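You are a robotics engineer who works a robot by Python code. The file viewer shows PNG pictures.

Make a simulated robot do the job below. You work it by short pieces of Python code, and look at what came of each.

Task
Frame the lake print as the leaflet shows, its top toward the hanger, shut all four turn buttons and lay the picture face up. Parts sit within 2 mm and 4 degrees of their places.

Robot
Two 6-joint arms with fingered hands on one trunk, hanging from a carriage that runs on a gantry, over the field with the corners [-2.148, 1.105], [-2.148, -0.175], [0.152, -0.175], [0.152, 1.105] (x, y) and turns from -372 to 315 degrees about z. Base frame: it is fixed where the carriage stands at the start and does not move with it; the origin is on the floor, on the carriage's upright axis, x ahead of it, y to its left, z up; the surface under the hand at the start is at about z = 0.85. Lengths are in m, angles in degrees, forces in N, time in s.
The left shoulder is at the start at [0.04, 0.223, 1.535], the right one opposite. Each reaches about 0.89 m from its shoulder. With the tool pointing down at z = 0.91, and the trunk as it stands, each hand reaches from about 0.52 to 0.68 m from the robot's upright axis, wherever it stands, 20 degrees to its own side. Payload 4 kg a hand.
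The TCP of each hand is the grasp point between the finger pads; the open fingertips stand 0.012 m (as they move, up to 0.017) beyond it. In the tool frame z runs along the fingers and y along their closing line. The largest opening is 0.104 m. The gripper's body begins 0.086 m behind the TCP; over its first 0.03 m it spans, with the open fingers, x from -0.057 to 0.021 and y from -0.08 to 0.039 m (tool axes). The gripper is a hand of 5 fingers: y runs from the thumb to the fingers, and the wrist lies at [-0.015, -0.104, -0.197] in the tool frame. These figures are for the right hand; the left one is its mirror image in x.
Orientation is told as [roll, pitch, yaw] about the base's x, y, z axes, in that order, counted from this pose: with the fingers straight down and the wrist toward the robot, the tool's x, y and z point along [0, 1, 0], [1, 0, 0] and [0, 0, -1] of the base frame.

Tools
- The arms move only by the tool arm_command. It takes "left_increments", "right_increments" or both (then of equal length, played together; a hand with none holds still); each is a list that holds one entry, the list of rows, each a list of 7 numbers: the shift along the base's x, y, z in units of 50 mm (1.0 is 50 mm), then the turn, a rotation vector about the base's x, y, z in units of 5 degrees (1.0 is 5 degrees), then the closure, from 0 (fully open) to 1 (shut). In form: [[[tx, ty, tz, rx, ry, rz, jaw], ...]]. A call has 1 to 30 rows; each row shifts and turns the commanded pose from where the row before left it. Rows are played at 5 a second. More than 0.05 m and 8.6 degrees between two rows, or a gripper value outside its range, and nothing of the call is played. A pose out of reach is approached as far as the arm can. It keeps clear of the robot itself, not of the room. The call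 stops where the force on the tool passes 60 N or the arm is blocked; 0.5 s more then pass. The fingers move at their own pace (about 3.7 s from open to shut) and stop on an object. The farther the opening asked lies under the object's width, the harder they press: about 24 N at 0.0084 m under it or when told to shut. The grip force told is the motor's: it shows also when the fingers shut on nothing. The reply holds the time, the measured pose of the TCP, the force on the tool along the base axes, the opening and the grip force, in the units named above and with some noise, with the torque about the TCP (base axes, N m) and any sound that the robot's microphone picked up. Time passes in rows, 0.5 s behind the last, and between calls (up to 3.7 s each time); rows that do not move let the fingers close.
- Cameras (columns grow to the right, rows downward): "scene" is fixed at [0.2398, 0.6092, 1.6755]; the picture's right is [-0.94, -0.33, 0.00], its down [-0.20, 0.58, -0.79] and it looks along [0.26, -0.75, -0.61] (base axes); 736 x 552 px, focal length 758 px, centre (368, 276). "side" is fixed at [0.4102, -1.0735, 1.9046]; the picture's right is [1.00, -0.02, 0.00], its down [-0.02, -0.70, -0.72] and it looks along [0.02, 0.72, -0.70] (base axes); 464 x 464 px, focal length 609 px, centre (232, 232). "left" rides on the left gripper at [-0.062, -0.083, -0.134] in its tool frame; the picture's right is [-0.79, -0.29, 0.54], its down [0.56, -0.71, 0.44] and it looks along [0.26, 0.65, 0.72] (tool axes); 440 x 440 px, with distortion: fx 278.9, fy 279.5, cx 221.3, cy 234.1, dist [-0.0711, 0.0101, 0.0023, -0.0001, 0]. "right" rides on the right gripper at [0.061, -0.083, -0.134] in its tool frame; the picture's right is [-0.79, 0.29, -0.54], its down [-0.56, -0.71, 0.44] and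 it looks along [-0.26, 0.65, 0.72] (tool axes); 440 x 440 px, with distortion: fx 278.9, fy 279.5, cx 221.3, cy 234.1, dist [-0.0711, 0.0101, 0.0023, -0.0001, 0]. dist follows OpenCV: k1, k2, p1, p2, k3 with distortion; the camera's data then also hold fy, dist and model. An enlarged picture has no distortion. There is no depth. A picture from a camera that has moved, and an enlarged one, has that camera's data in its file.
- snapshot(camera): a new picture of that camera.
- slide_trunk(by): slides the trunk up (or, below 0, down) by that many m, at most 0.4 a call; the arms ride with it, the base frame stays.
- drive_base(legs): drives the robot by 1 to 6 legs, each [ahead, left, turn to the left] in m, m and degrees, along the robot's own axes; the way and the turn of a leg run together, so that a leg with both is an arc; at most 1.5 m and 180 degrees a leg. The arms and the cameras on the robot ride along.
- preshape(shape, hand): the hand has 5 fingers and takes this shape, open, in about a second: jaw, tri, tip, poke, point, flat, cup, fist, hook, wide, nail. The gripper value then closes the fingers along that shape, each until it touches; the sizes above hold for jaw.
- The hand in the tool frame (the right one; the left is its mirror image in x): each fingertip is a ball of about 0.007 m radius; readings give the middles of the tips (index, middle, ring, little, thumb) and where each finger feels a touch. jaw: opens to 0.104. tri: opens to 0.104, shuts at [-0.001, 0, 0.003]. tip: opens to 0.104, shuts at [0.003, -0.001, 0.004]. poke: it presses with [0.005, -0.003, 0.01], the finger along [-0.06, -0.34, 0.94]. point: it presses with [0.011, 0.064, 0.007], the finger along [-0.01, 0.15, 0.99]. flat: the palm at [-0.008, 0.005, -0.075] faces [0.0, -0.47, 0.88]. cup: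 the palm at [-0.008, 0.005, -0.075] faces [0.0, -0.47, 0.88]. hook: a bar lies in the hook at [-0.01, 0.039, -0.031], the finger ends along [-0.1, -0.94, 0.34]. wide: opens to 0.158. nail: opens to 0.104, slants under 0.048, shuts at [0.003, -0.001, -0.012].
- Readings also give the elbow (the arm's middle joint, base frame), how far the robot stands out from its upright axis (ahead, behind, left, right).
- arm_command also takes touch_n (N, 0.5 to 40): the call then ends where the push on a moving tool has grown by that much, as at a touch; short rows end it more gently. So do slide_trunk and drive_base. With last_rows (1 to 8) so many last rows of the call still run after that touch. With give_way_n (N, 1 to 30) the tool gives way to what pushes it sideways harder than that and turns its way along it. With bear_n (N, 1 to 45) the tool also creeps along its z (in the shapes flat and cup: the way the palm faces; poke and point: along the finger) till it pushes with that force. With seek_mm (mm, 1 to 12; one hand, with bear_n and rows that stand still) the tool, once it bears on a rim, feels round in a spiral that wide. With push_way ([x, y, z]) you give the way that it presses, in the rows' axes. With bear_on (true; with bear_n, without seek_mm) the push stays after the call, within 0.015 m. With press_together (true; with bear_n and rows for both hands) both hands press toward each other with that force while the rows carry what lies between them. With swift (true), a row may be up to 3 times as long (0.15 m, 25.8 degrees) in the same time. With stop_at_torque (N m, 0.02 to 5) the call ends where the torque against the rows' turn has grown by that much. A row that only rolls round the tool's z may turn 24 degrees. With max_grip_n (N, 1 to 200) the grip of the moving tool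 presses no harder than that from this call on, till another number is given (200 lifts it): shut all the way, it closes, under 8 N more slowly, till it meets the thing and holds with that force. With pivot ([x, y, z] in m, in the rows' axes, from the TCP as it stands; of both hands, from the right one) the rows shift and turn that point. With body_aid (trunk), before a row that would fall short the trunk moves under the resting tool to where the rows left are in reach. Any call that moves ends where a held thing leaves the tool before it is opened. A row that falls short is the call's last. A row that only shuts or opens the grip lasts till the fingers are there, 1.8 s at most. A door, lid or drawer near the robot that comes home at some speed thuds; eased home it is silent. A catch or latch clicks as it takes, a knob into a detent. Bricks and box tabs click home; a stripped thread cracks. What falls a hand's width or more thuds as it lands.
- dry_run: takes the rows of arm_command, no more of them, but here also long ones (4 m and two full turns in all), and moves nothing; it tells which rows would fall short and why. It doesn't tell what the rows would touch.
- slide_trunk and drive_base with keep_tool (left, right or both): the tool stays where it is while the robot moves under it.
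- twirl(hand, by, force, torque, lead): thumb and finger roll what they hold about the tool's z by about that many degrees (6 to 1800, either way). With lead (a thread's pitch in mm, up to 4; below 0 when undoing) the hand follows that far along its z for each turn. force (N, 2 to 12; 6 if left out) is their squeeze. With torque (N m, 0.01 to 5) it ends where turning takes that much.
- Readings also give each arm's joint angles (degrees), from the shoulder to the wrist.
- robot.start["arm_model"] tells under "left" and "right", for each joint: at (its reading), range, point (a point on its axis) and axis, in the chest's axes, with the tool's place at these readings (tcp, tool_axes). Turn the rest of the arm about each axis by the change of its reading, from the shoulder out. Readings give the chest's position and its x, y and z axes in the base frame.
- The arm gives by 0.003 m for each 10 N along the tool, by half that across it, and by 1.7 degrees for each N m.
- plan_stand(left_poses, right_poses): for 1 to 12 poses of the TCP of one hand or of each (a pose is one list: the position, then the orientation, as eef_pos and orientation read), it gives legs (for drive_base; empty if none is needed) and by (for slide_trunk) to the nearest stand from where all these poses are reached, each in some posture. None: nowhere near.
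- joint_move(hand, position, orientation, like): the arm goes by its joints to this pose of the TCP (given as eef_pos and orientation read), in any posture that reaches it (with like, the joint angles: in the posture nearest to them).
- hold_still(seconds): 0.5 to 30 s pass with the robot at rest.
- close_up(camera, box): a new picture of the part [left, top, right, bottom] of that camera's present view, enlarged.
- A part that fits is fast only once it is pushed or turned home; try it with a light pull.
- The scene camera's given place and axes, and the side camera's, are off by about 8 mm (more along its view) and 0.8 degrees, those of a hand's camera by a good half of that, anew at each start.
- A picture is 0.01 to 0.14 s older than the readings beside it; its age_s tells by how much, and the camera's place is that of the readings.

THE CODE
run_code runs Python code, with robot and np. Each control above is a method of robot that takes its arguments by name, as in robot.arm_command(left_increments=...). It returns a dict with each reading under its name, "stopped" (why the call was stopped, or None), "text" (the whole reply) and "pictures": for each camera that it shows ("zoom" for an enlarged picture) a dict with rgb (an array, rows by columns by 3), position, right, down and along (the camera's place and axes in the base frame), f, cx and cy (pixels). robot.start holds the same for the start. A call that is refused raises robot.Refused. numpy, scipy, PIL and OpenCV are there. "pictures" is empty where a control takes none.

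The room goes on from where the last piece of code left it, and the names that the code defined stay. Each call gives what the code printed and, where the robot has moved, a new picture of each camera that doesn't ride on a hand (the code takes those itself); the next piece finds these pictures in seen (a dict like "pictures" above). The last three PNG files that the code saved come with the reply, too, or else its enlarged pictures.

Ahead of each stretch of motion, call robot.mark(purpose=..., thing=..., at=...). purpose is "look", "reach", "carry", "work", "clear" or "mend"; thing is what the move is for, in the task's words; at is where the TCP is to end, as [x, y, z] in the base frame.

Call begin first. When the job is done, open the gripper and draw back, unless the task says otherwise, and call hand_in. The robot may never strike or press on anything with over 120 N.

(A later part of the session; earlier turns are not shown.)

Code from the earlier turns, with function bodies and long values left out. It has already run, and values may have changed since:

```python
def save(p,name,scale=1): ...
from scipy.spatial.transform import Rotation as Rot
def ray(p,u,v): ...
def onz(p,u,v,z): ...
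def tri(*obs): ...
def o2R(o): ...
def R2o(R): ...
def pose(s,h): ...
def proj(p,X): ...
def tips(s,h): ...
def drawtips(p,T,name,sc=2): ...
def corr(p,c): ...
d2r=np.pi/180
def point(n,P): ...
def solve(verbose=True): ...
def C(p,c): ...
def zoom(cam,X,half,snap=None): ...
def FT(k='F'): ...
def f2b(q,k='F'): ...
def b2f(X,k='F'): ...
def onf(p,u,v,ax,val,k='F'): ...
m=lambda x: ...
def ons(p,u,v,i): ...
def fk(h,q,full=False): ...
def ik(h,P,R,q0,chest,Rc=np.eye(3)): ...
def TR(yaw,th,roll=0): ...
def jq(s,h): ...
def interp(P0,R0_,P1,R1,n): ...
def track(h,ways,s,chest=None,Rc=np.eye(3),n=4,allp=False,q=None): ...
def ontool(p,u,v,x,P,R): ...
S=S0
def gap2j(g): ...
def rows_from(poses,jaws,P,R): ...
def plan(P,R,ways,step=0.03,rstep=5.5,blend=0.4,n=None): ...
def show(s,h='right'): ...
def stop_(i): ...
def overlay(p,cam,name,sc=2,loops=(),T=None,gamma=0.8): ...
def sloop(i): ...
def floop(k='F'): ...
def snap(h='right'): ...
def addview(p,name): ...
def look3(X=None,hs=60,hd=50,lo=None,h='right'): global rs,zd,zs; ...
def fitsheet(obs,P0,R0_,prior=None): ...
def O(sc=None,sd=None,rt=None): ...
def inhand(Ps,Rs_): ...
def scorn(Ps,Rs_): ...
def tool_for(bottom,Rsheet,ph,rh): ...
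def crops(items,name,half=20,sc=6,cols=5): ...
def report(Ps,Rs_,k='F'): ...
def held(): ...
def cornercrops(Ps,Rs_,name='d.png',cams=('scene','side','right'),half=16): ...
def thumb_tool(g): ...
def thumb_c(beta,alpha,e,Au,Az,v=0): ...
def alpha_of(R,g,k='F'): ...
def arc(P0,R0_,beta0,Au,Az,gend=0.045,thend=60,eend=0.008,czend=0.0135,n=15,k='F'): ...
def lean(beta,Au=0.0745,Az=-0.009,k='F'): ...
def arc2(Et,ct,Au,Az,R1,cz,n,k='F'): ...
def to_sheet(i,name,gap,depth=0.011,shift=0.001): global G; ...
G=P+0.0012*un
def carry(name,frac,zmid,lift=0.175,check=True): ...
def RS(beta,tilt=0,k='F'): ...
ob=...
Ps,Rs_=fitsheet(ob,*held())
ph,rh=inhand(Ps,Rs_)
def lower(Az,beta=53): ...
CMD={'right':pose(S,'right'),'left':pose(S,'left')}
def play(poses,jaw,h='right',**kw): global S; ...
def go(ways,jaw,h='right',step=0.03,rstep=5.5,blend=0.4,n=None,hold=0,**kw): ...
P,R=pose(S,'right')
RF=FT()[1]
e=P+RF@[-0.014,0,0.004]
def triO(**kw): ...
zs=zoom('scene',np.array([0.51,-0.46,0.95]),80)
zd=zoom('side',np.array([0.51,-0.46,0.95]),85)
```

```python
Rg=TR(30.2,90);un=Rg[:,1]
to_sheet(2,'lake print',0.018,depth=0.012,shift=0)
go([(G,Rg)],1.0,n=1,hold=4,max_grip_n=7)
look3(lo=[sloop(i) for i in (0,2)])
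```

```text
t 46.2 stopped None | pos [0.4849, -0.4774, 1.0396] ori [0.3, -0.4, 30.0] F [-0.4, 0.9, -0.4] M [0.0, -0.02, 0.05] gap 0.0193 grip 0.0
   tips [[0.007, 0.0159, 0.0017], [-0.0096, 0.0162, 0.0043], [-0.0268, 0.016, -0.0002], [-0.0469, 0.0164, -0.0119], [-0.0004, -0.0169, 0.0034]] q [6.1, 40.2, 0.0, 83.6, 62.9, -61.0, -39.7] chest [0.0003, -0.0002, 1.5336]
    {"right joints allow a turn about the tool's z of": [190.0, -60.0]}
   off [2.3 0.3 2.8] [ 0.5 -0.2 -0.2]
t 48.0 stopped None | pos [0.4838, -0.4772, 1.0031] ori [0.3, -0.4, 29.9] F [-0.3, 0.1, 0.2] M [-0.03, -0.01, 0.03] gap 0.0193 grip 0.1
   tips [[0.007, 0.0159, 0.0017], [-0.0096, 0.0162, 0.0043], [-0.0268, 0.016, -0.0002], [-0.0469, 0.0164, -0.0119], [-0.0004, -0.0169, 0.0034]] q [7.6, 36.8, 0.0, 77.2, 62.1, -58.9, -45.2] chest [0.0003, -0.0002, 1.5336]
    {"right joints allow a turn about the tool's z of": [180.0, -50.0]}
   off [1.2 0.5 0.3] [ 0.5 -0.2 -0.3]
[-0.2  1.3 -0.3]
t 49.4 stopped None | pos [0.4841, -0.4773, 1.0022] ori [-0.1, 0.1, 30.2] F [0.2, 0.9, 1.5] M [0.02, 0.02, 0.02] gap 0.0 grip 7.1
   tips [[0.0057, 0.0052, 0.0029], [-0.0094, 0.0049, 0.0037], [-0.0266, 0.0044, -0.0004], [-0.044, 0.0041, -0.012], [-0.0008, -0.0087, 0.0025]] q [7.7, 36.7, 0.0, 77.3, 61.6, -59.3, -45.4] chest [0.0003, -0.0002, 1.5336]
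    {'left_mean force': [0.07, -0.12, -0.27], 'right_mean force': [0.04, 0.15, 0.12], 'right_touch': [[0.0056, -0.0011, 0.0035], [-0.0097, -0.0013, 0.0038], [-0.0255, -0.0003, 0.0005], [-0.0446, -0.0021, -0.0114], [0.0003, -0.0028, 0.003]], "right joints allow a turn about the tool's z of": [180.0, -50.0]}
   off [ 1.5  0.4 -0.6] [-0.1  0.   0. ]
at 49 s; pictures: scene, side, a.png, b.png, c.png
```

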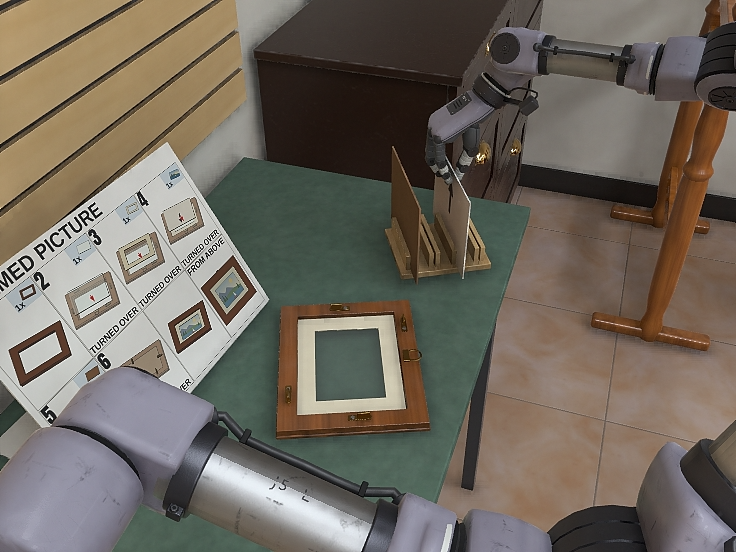

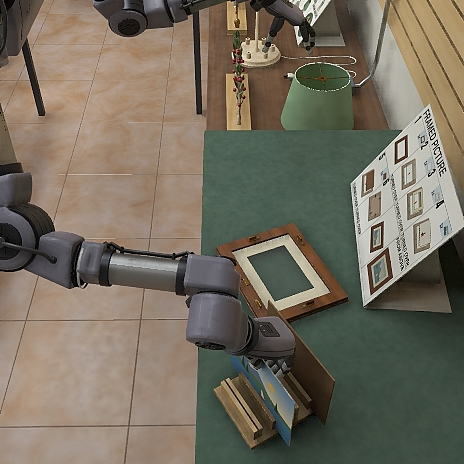

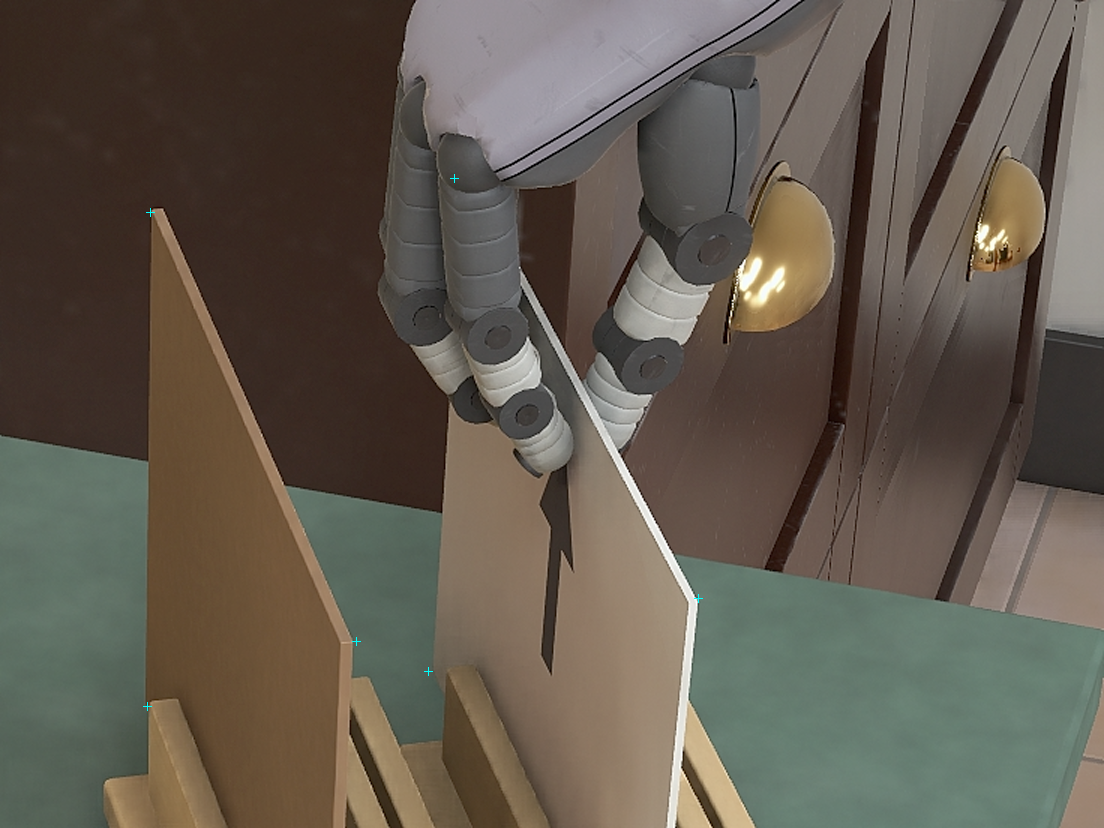

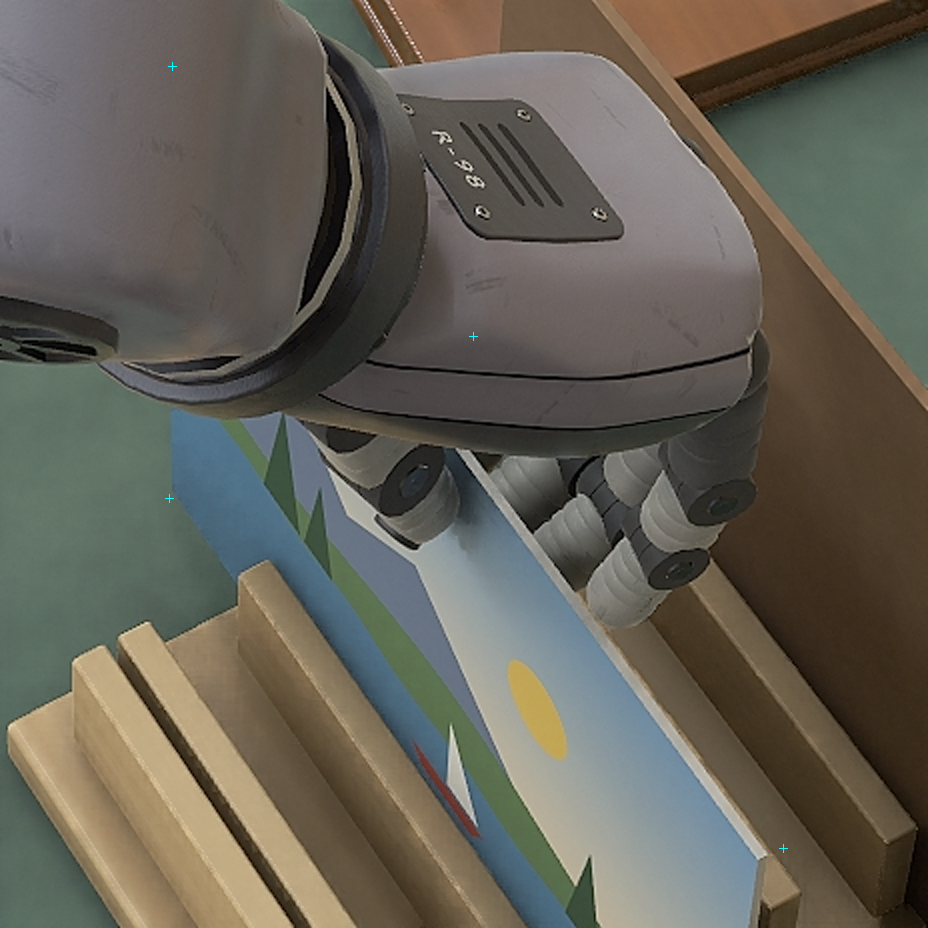

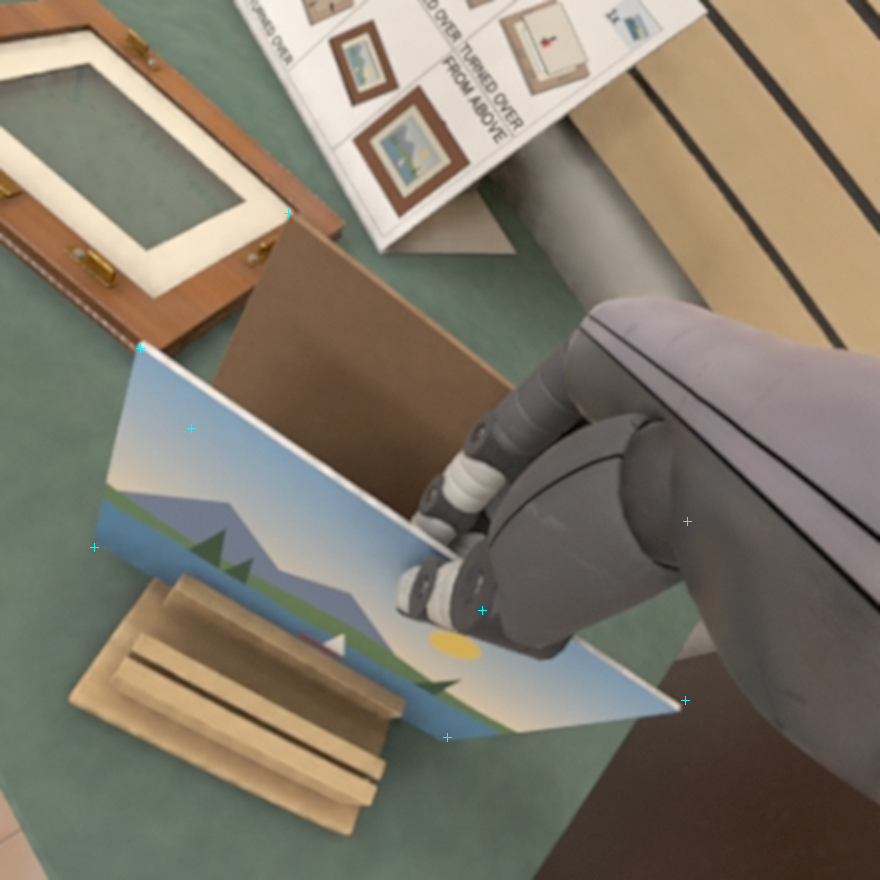

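```python
ph=np.array([0,0.001,-0.0125]);rh=Rot.from_rotvec(np.array([3,0,9])*d2r).as_matrix()
carry('lake print',0.5,1.165)
```

```text
t 54.4 stopped None | pos [0.539, -0.1469, 1.0055] ori [-4.8, -34.7, 32.9] F [-0.8, -0.5, -0.1] M [-0.01, 0.03, 0.0] gap 0.0 grip 7.7
   tips [[0.006, 0.0059, 0.0022], [-0.0101, 0.0036, 0.0038], [-0.0257, 0.0037, -0.0002], [-0.043, 0.0018, -0.0124], [0.0001, -0.0085, 0.0039]] q [-1.3, -0.7, 0.0, 91.5, 55.1, -33.7, -64.6] chest [0.0003, -0.0002, 1.5336]
    {'right_touch': [[0.0074, 0.001, 0.0025], [-0.0087, -0.0004, 0.0028], None, None, [-0.0009, -0.0017, 0.0024]], "right joints allow a turn about the tool's z of": [30.0, -140.0]}
   off [ 0.4 -0.7 -1.5] [ 0.   0.  -0.4]
at 54 s; pictures: scene, side, a.png, b.png, c.png
```

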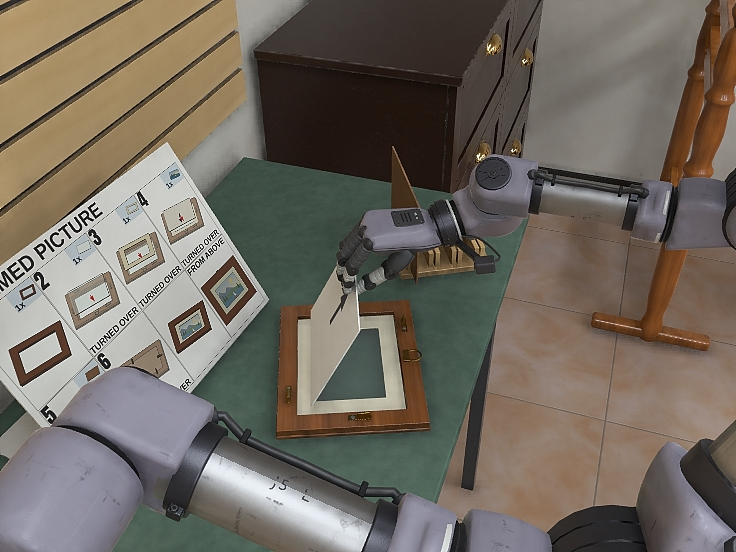

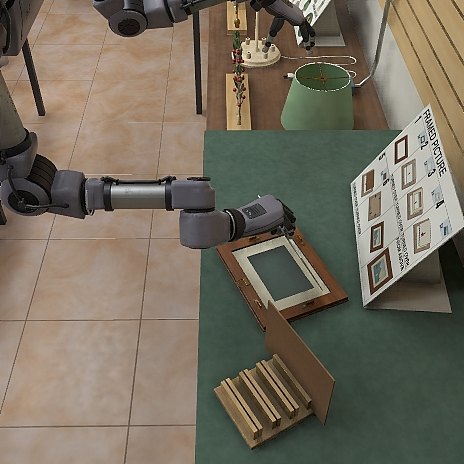

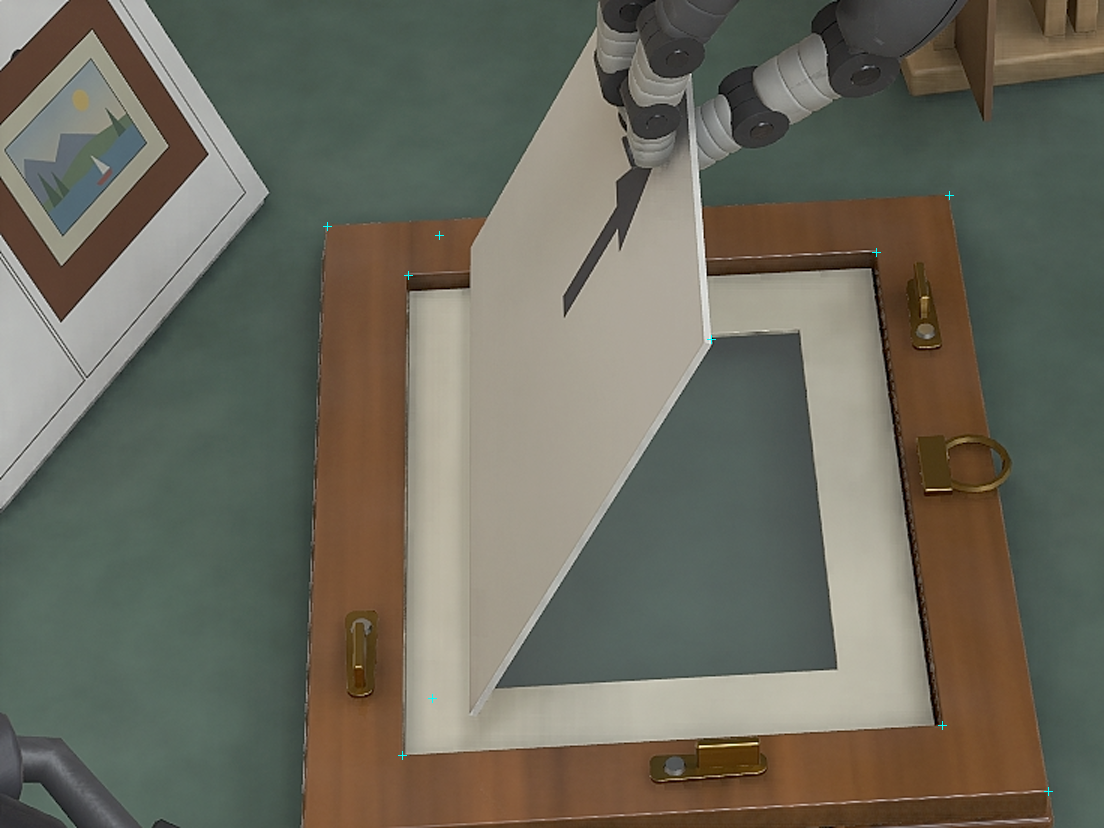

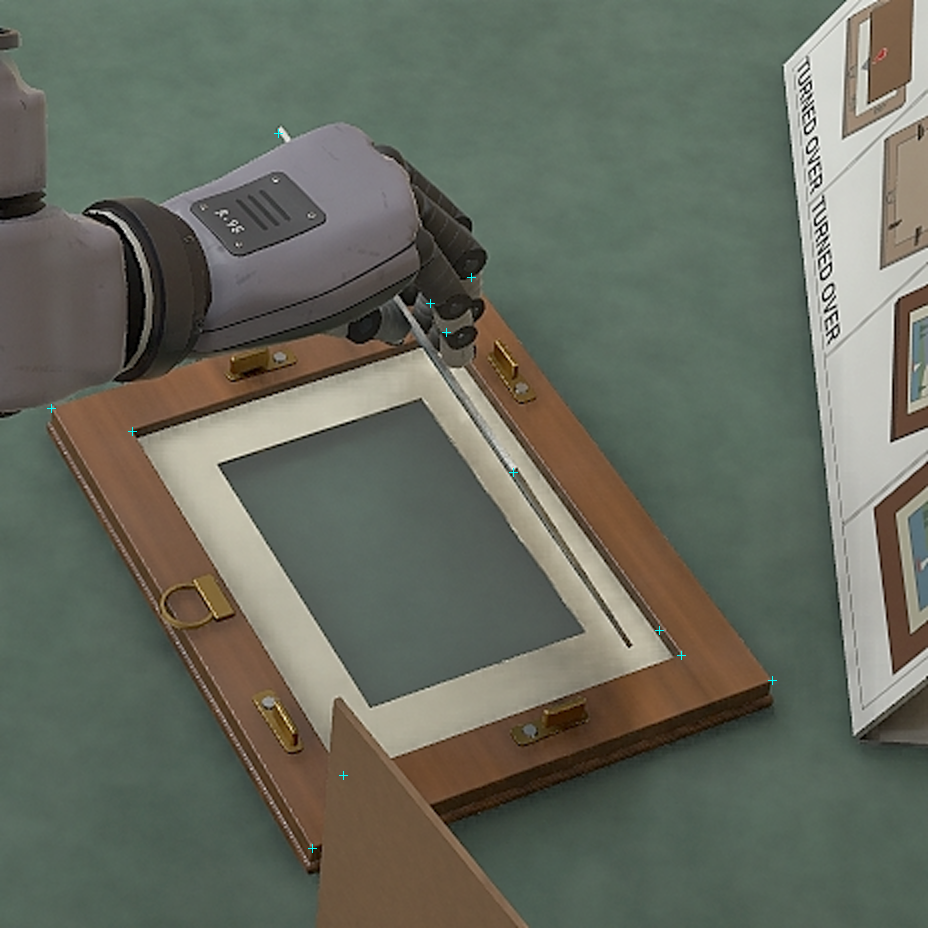

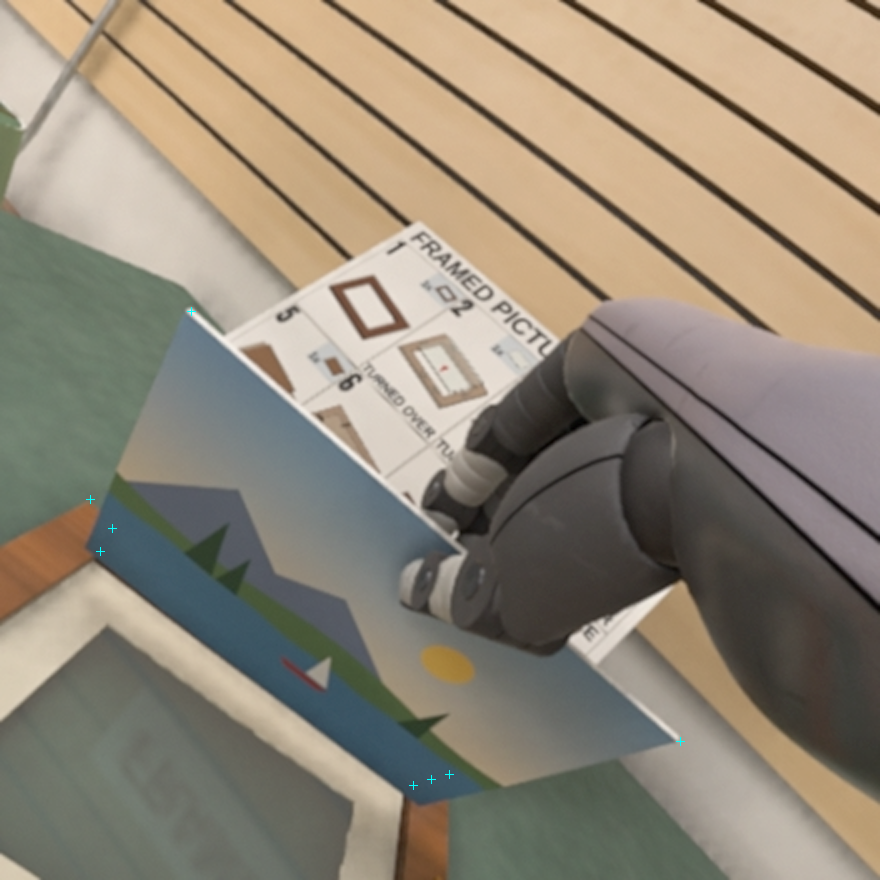

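```python
ob=O({'t+':(708,343),'b+':(473,715),'b-':(473,248)},{'t+':(281,127),'t-':(514,471),'b-':(630,646)},{'t+':(189,311),'t-':(680,740),'b+':(86,548),'b-':(417,805)})
Ps,Rs_=fitsheet(ob,*held());ph,rh=inhand(Ps,Rs_);report(Ps,Rs_)
def dip(z=0.0015,beta=62):
    W0=tool_for(f2b([0.070,0.0025,0.007]),RS(beta+1,1.8),ph,rh)
    W=tool_for(f2b([0.072,0.002,z]),RS(beta,1.8),ph,rh)
    go([W0,W],1.0,n=6,step=0.005,rstep=2)
    report(*held())
    look3(hs=85,hd=85,X=f2b([0.03,0,0.03]),lo=[floop(),scorn(*held())])
    cornercrops(*held(),'b.png')
dip()
```

```text
res {'t+sc': [-0.2, -0.1], 'b+sc': [0.3, -0.1], 'b-sc': [1.4, 1.3], 't+si': [-0.9, 2.4], 't-si': [-0.3, -0.5], 'b-si': [1.1, 0.8], 't+ri': [0.2, -0.6], 't-ri': [-1.1, -1.0], 'b+ri': [1.4, -1.0], 'b-ri': [1.8, -0.8]}
in hand [  0.8   1.7 -11.9] [8.2 0.3 9. ]
corners t+ t- b- b+ [[-12.7, 101.0, 150.7], [-14.2, -101.3, 147.5], [54.2, -99.7, 12.0], [55.8, 102.6, 15.2]] beta 63.2
t 55.9 stopped None | pos [0.5543, -0.1424, 0.9919] ori [-4.0, -35.7, 33.0] F [0.5, -0.2, -0.3] M [-0.01, 0.03, 0.02] gap 0.0 grip 6.9
   tips [[0.006, 0.0059, 0.0022], [-0.0101, 0.0036, 0.0038], [-0.0257, 0.0037, -0.0002], [-0.043, 0.0018, -0.0124], [0.0001, -0.0085, 0.0039]] q [1.9, -0.1, 0.0, 85.5, 61.4, -32.4, -70.2] chest [0.0003, -0.0002, 1.5336]
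    {'right_touch': [[0.0061, 0.0015, 0.0024], [-0.009, -0.0008, 0.0033], None, None, [-0.0012, -0.0016, 0.0042]], "right joints allow a turn about the tool's z of": [30.0, -140.0]}
   off [ 1.3  0.6 -0.1] [-0.2  0.3  0.1]
corners t+ t- b- b+ [[2.0, 98.9, 138.4], [2.4, -103.3, 132.4], [72.9, -99.1, -2.0], [72.5, 103.1, 4.1]] beta 62.3
at 56 s; pictures: scene, side, a.png, c.png, b.png
```

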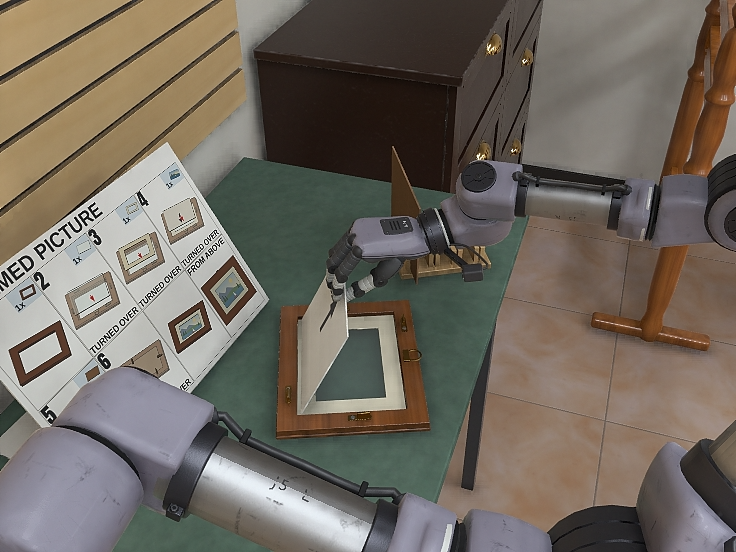

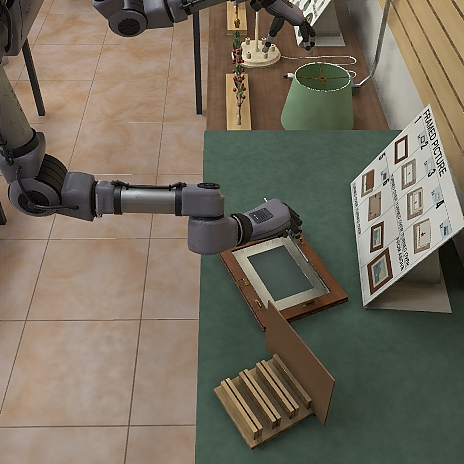

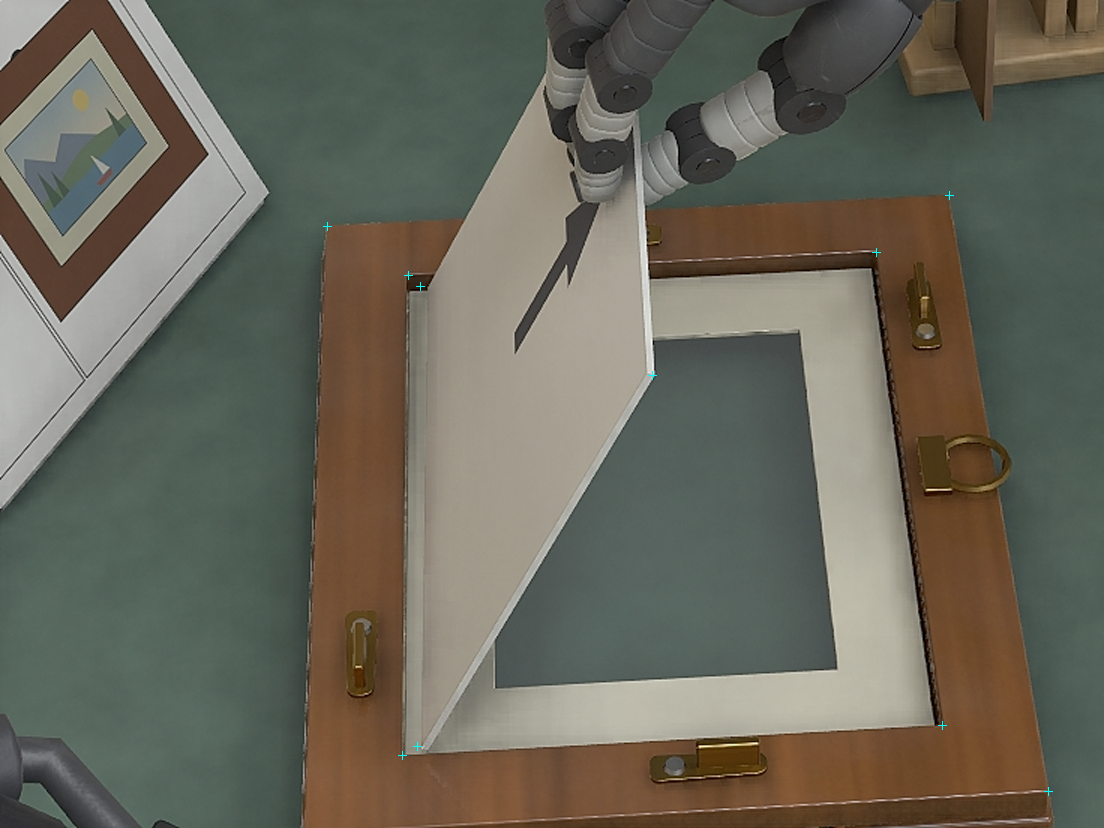

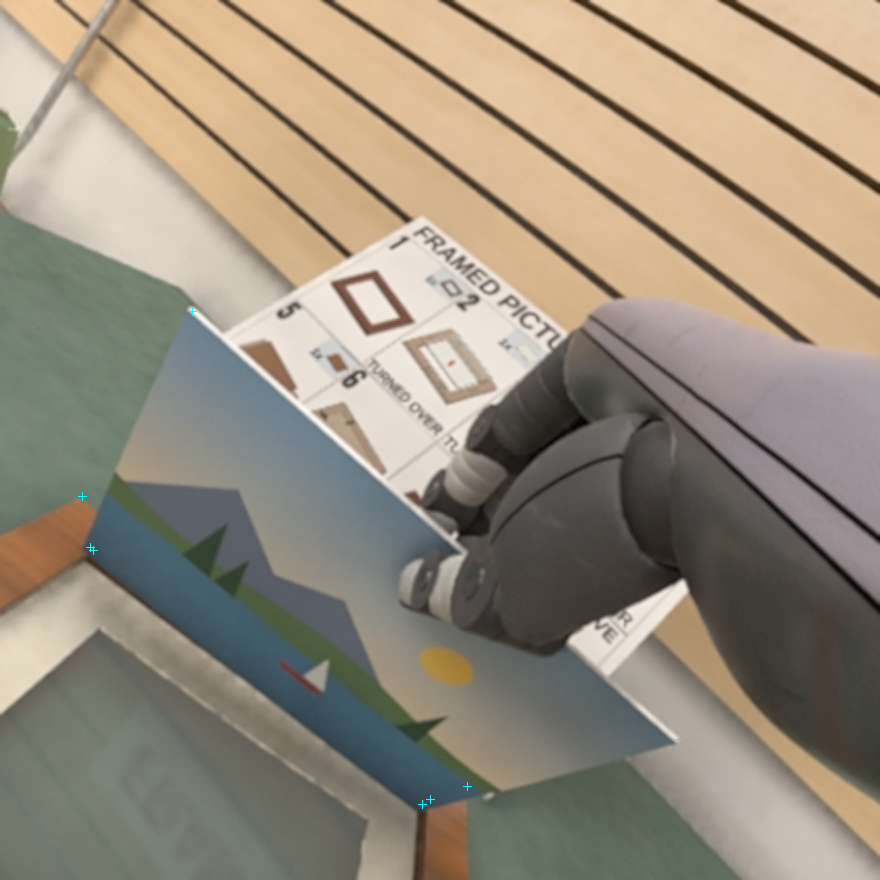

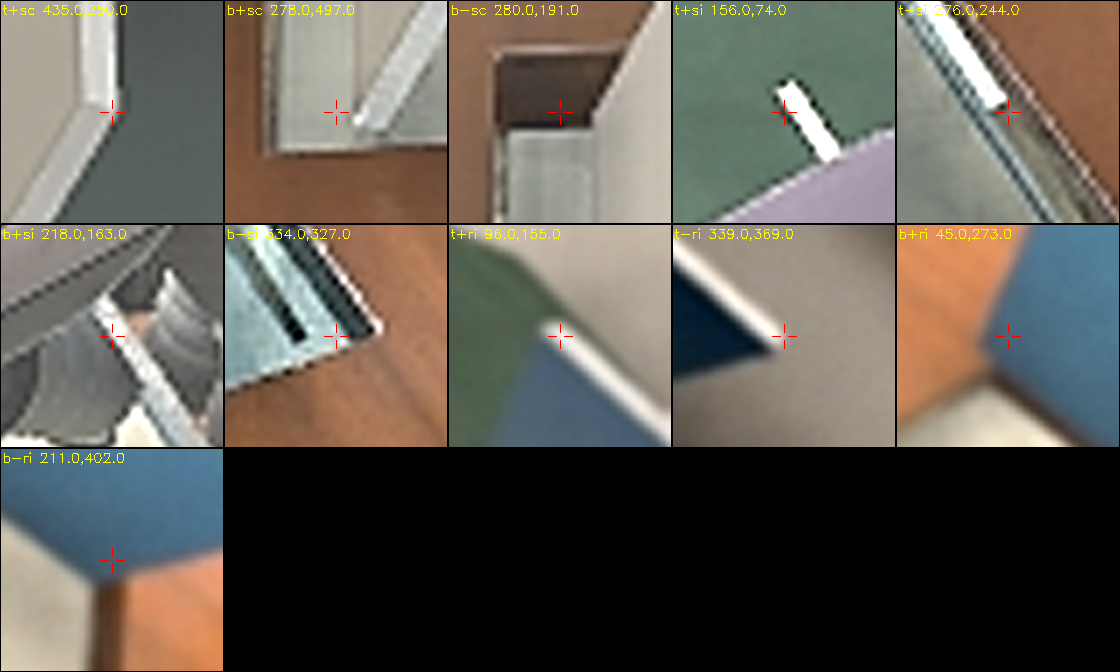

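```python
ob=[('t+','scene',zs,433.3,249),('b+','scene',zs,282.5,499.7),('b-','scene',zs,286.5,193),('t+','side',zd,156,70),('t-','side',zd,274.5,243),('b-','side',zd,328.8,327.7),('t+','right',rs,94.5,153.3),('t-','right',rs,338.7,370.5)]
Ps,Rs_=fitsheet(ob,*held());ph,rh=inhand(Ps,Rs_);report(Ps,Rs_)
def seat(Az,beta=61,z0=0.0005):
    W0=tool_for(f2b([0.0725,-0.0018,z0]),RS(beta+1,1.8),ph,rh)
    W=tool_for(f2b([0.0745,-0.0008,Az+0.0005]),RS(beta,0),ph,rh)
    ps=interp(*CMD['right'],*W0,2)+interp(*W0,*W,3)
    play(ps,1.0)
    report(*held())
    look3(hs=85,hd=85,X=f2b([0.03,0,0.03]),lo=[floop(),scorn(*held())])
    cornercrops(*held(),'b.png')
seat(-0.0055)
```

```text
res {'t+sc': [0.4, 0.6], 'b+sc': [-0.3, -0.3], 'b-sc': [0.3, 0.7], 't+si': [-0.1, 1.8], 't-si': [-0.6, 0.2], 'b-si': [0.3, 0.3], 't+ri': [1.2, -0.8], 't-ri': [0.4, -1.2]}
in hand [  1.8   2.  -12.5] [9.2 0.4 9.4]
corners t+ t- b- b+ [[2.4, 100.0, 139.5], [1.5, -102.2, 132.5], [69.6, -97.8, -3.0], [70.5, 104.4, 3.9]] beta 63.3
t 57.4 stopped None | pos [0.5536, -0.1426, 0.9848] ori [-7.1, -37.5, 35.0] F [-1.8, 0.8, 2.4] M [0.02, 0.0, 0.0] gap 0.0 grip 6.7
   tips [[0.0057, 0.0065, 0.0032], [-0.0101, 0.0036, 0.0038], [-0.0257, 0.0037, -0.0002], [-0.043, 0.0018, -0.0124], [0.0003, -0.0063, 0.0035]] q [2.0, 0.8, 0.0, 83.2, 68.7, -30.8, -79.0] chest [0.0002, -0.0001, 1.5337]
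    {'right_touch': [[0.0074, 0.0023, 0.0023], [-0.0095, -0.0017, 0.0031], None, None, [-0.0003, -0.0021, 0.0042]], "right joints allow a turn about the tool's z of": [30.0, -130.0]}
   off [-0.2  0.1  0.8] [-0.1  0.  -0.1]
corners t+ t- b- b+ [[0.9, 100.5, 128.4], [0.7, -101.8, 128.8], [74.0, -102.1, -4.1], [74.3, 100.2, -4.5]] beta 61.1
at 57 s; pictures: scene, side, a.png, c.png, b.png
```

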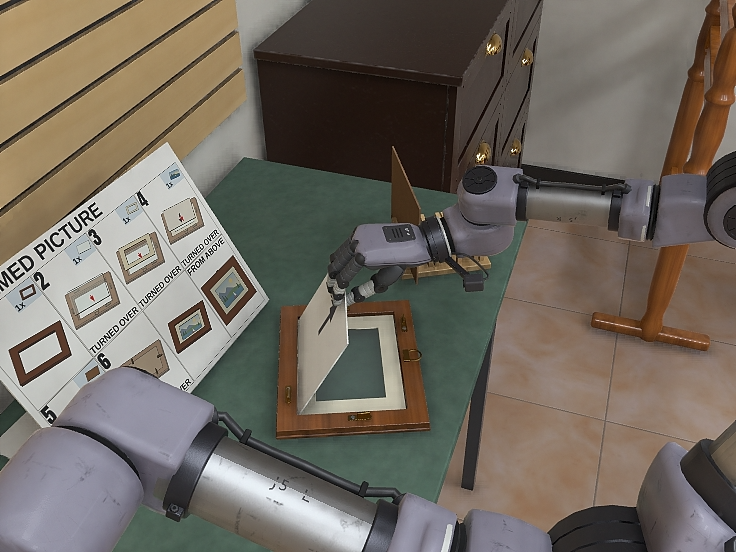

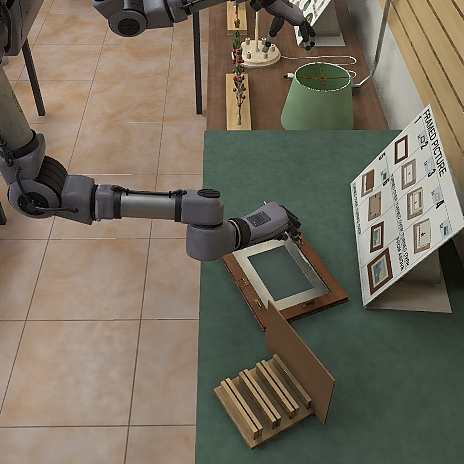

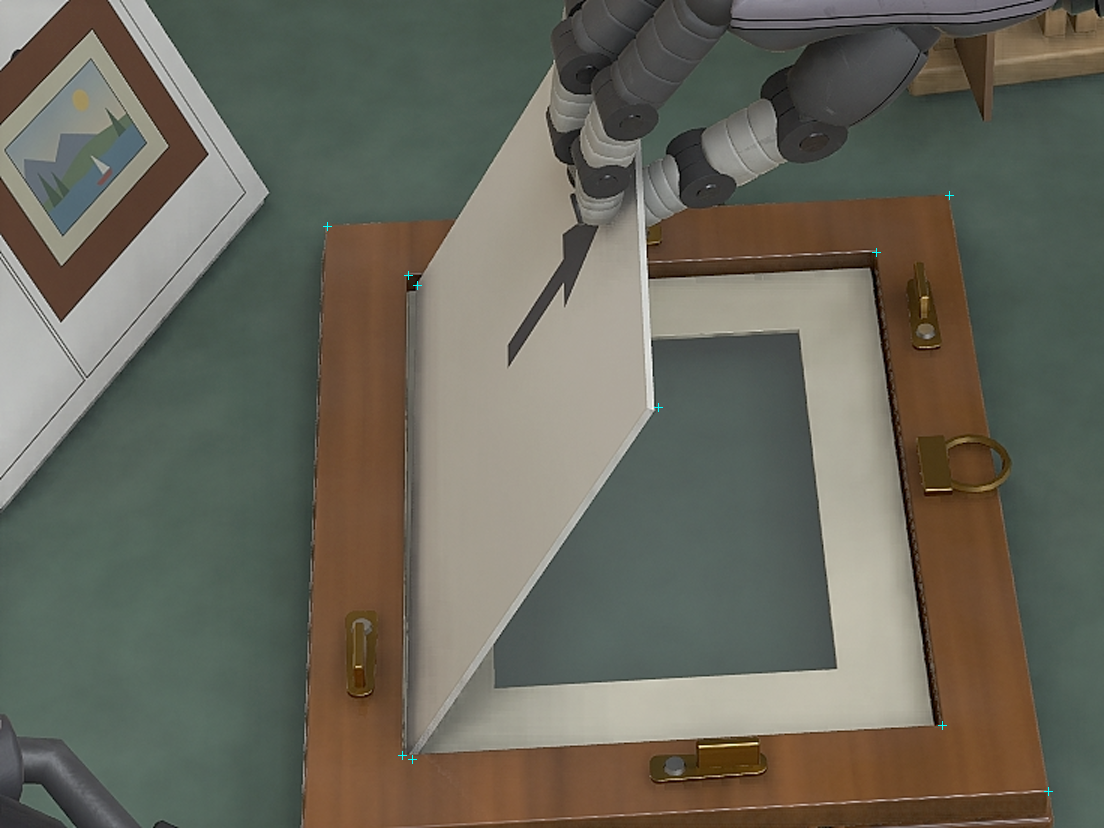

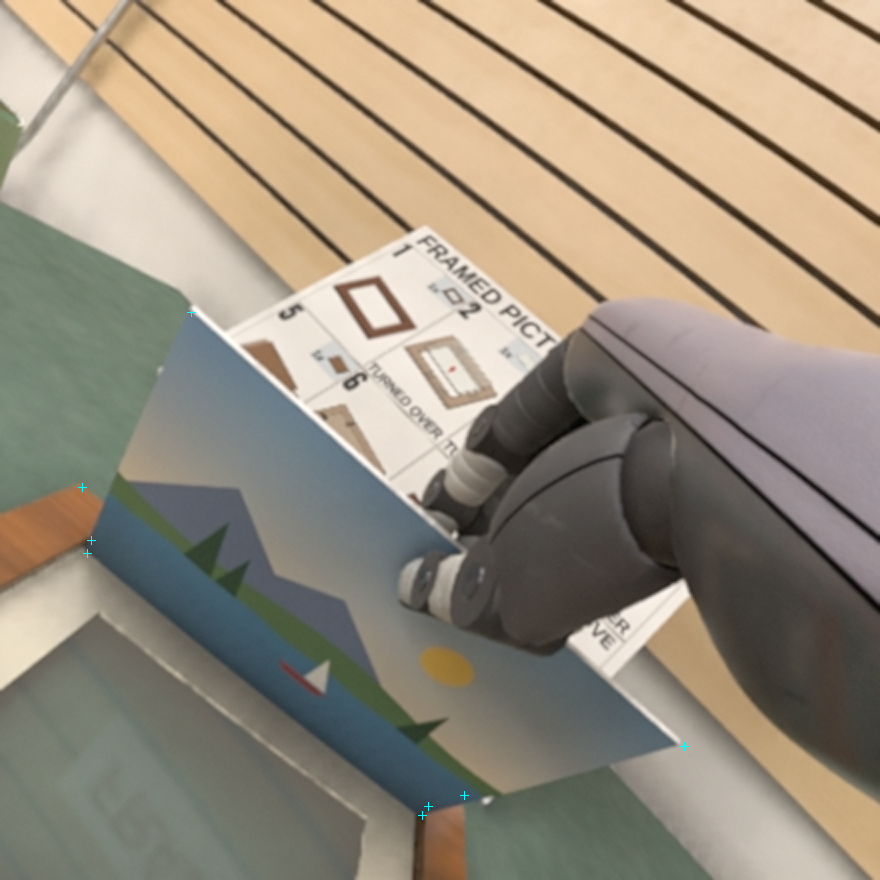

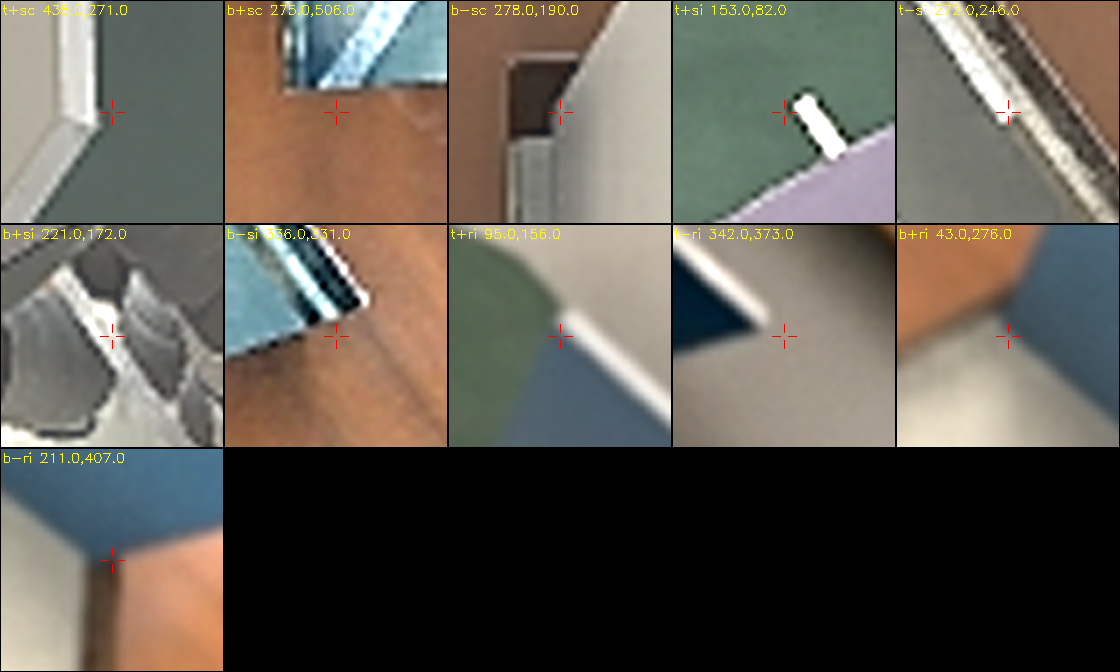

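```python
def lower(Az,beta=56):
    W=tool_for(f2b([0.0750,0,Az+0.0005]),RS(beta),ph,Rot.from_euler('x',-4,degrees=True).as_matrix()@rh)
    p1=interp(*CMD['right'],*W,2)
    p2,j2=arc(*W,beta,0.0748,Az,gend=0.04,thend=66,eend=0.007,czend=0.0130,n=15)
    play(p1+p2,[1]*2+j2)
    print(m(b2f(tips(S,'right'))[4]))
    look3(hs=85,hd=80,X=f2b([0.0,0,0.0]),lo=[floop()])
lower(-0.0052)
```

```text
de 16.0 e0 10.9 alpha 49 beta end 10.8 c0 [ -7.1  -3.5 103.4] c end [-75.4  -3.5  13. ]
t 61.1 stopped None | pos [0.4993, -0.1653, 0.8935] ori [-0.1, -24.4, 25.8] F [0.3, 0.1, -0.2] M [-0.01, 0.02, 0.02] gap 0.0418 grip 0.1
   tips [[0.008, 0.0271, 0.0031], [-0.0102, 0.0267, 0.004], [-0.0273, 0.0268, 0.0005], [-0.0491, 0.0278, -0.0119], [-0.0002, -0.0288, 0.0028]] q [0.1, -0.5, 0.0, 74.9, 55.2, -27.3, -65.5] chest [0.0003, -0.0002, 1.5336]
    {"right joints allow a turn about the tool's z of": [20.0, -140.0]}
   off [-0.4 -0.4 -0.7] [ 0.1 -0.4 -0.3]
[-76.7  -3.8  11.9]
at 61 s; pictures: scene, side, a.png, b.png, c.png
```

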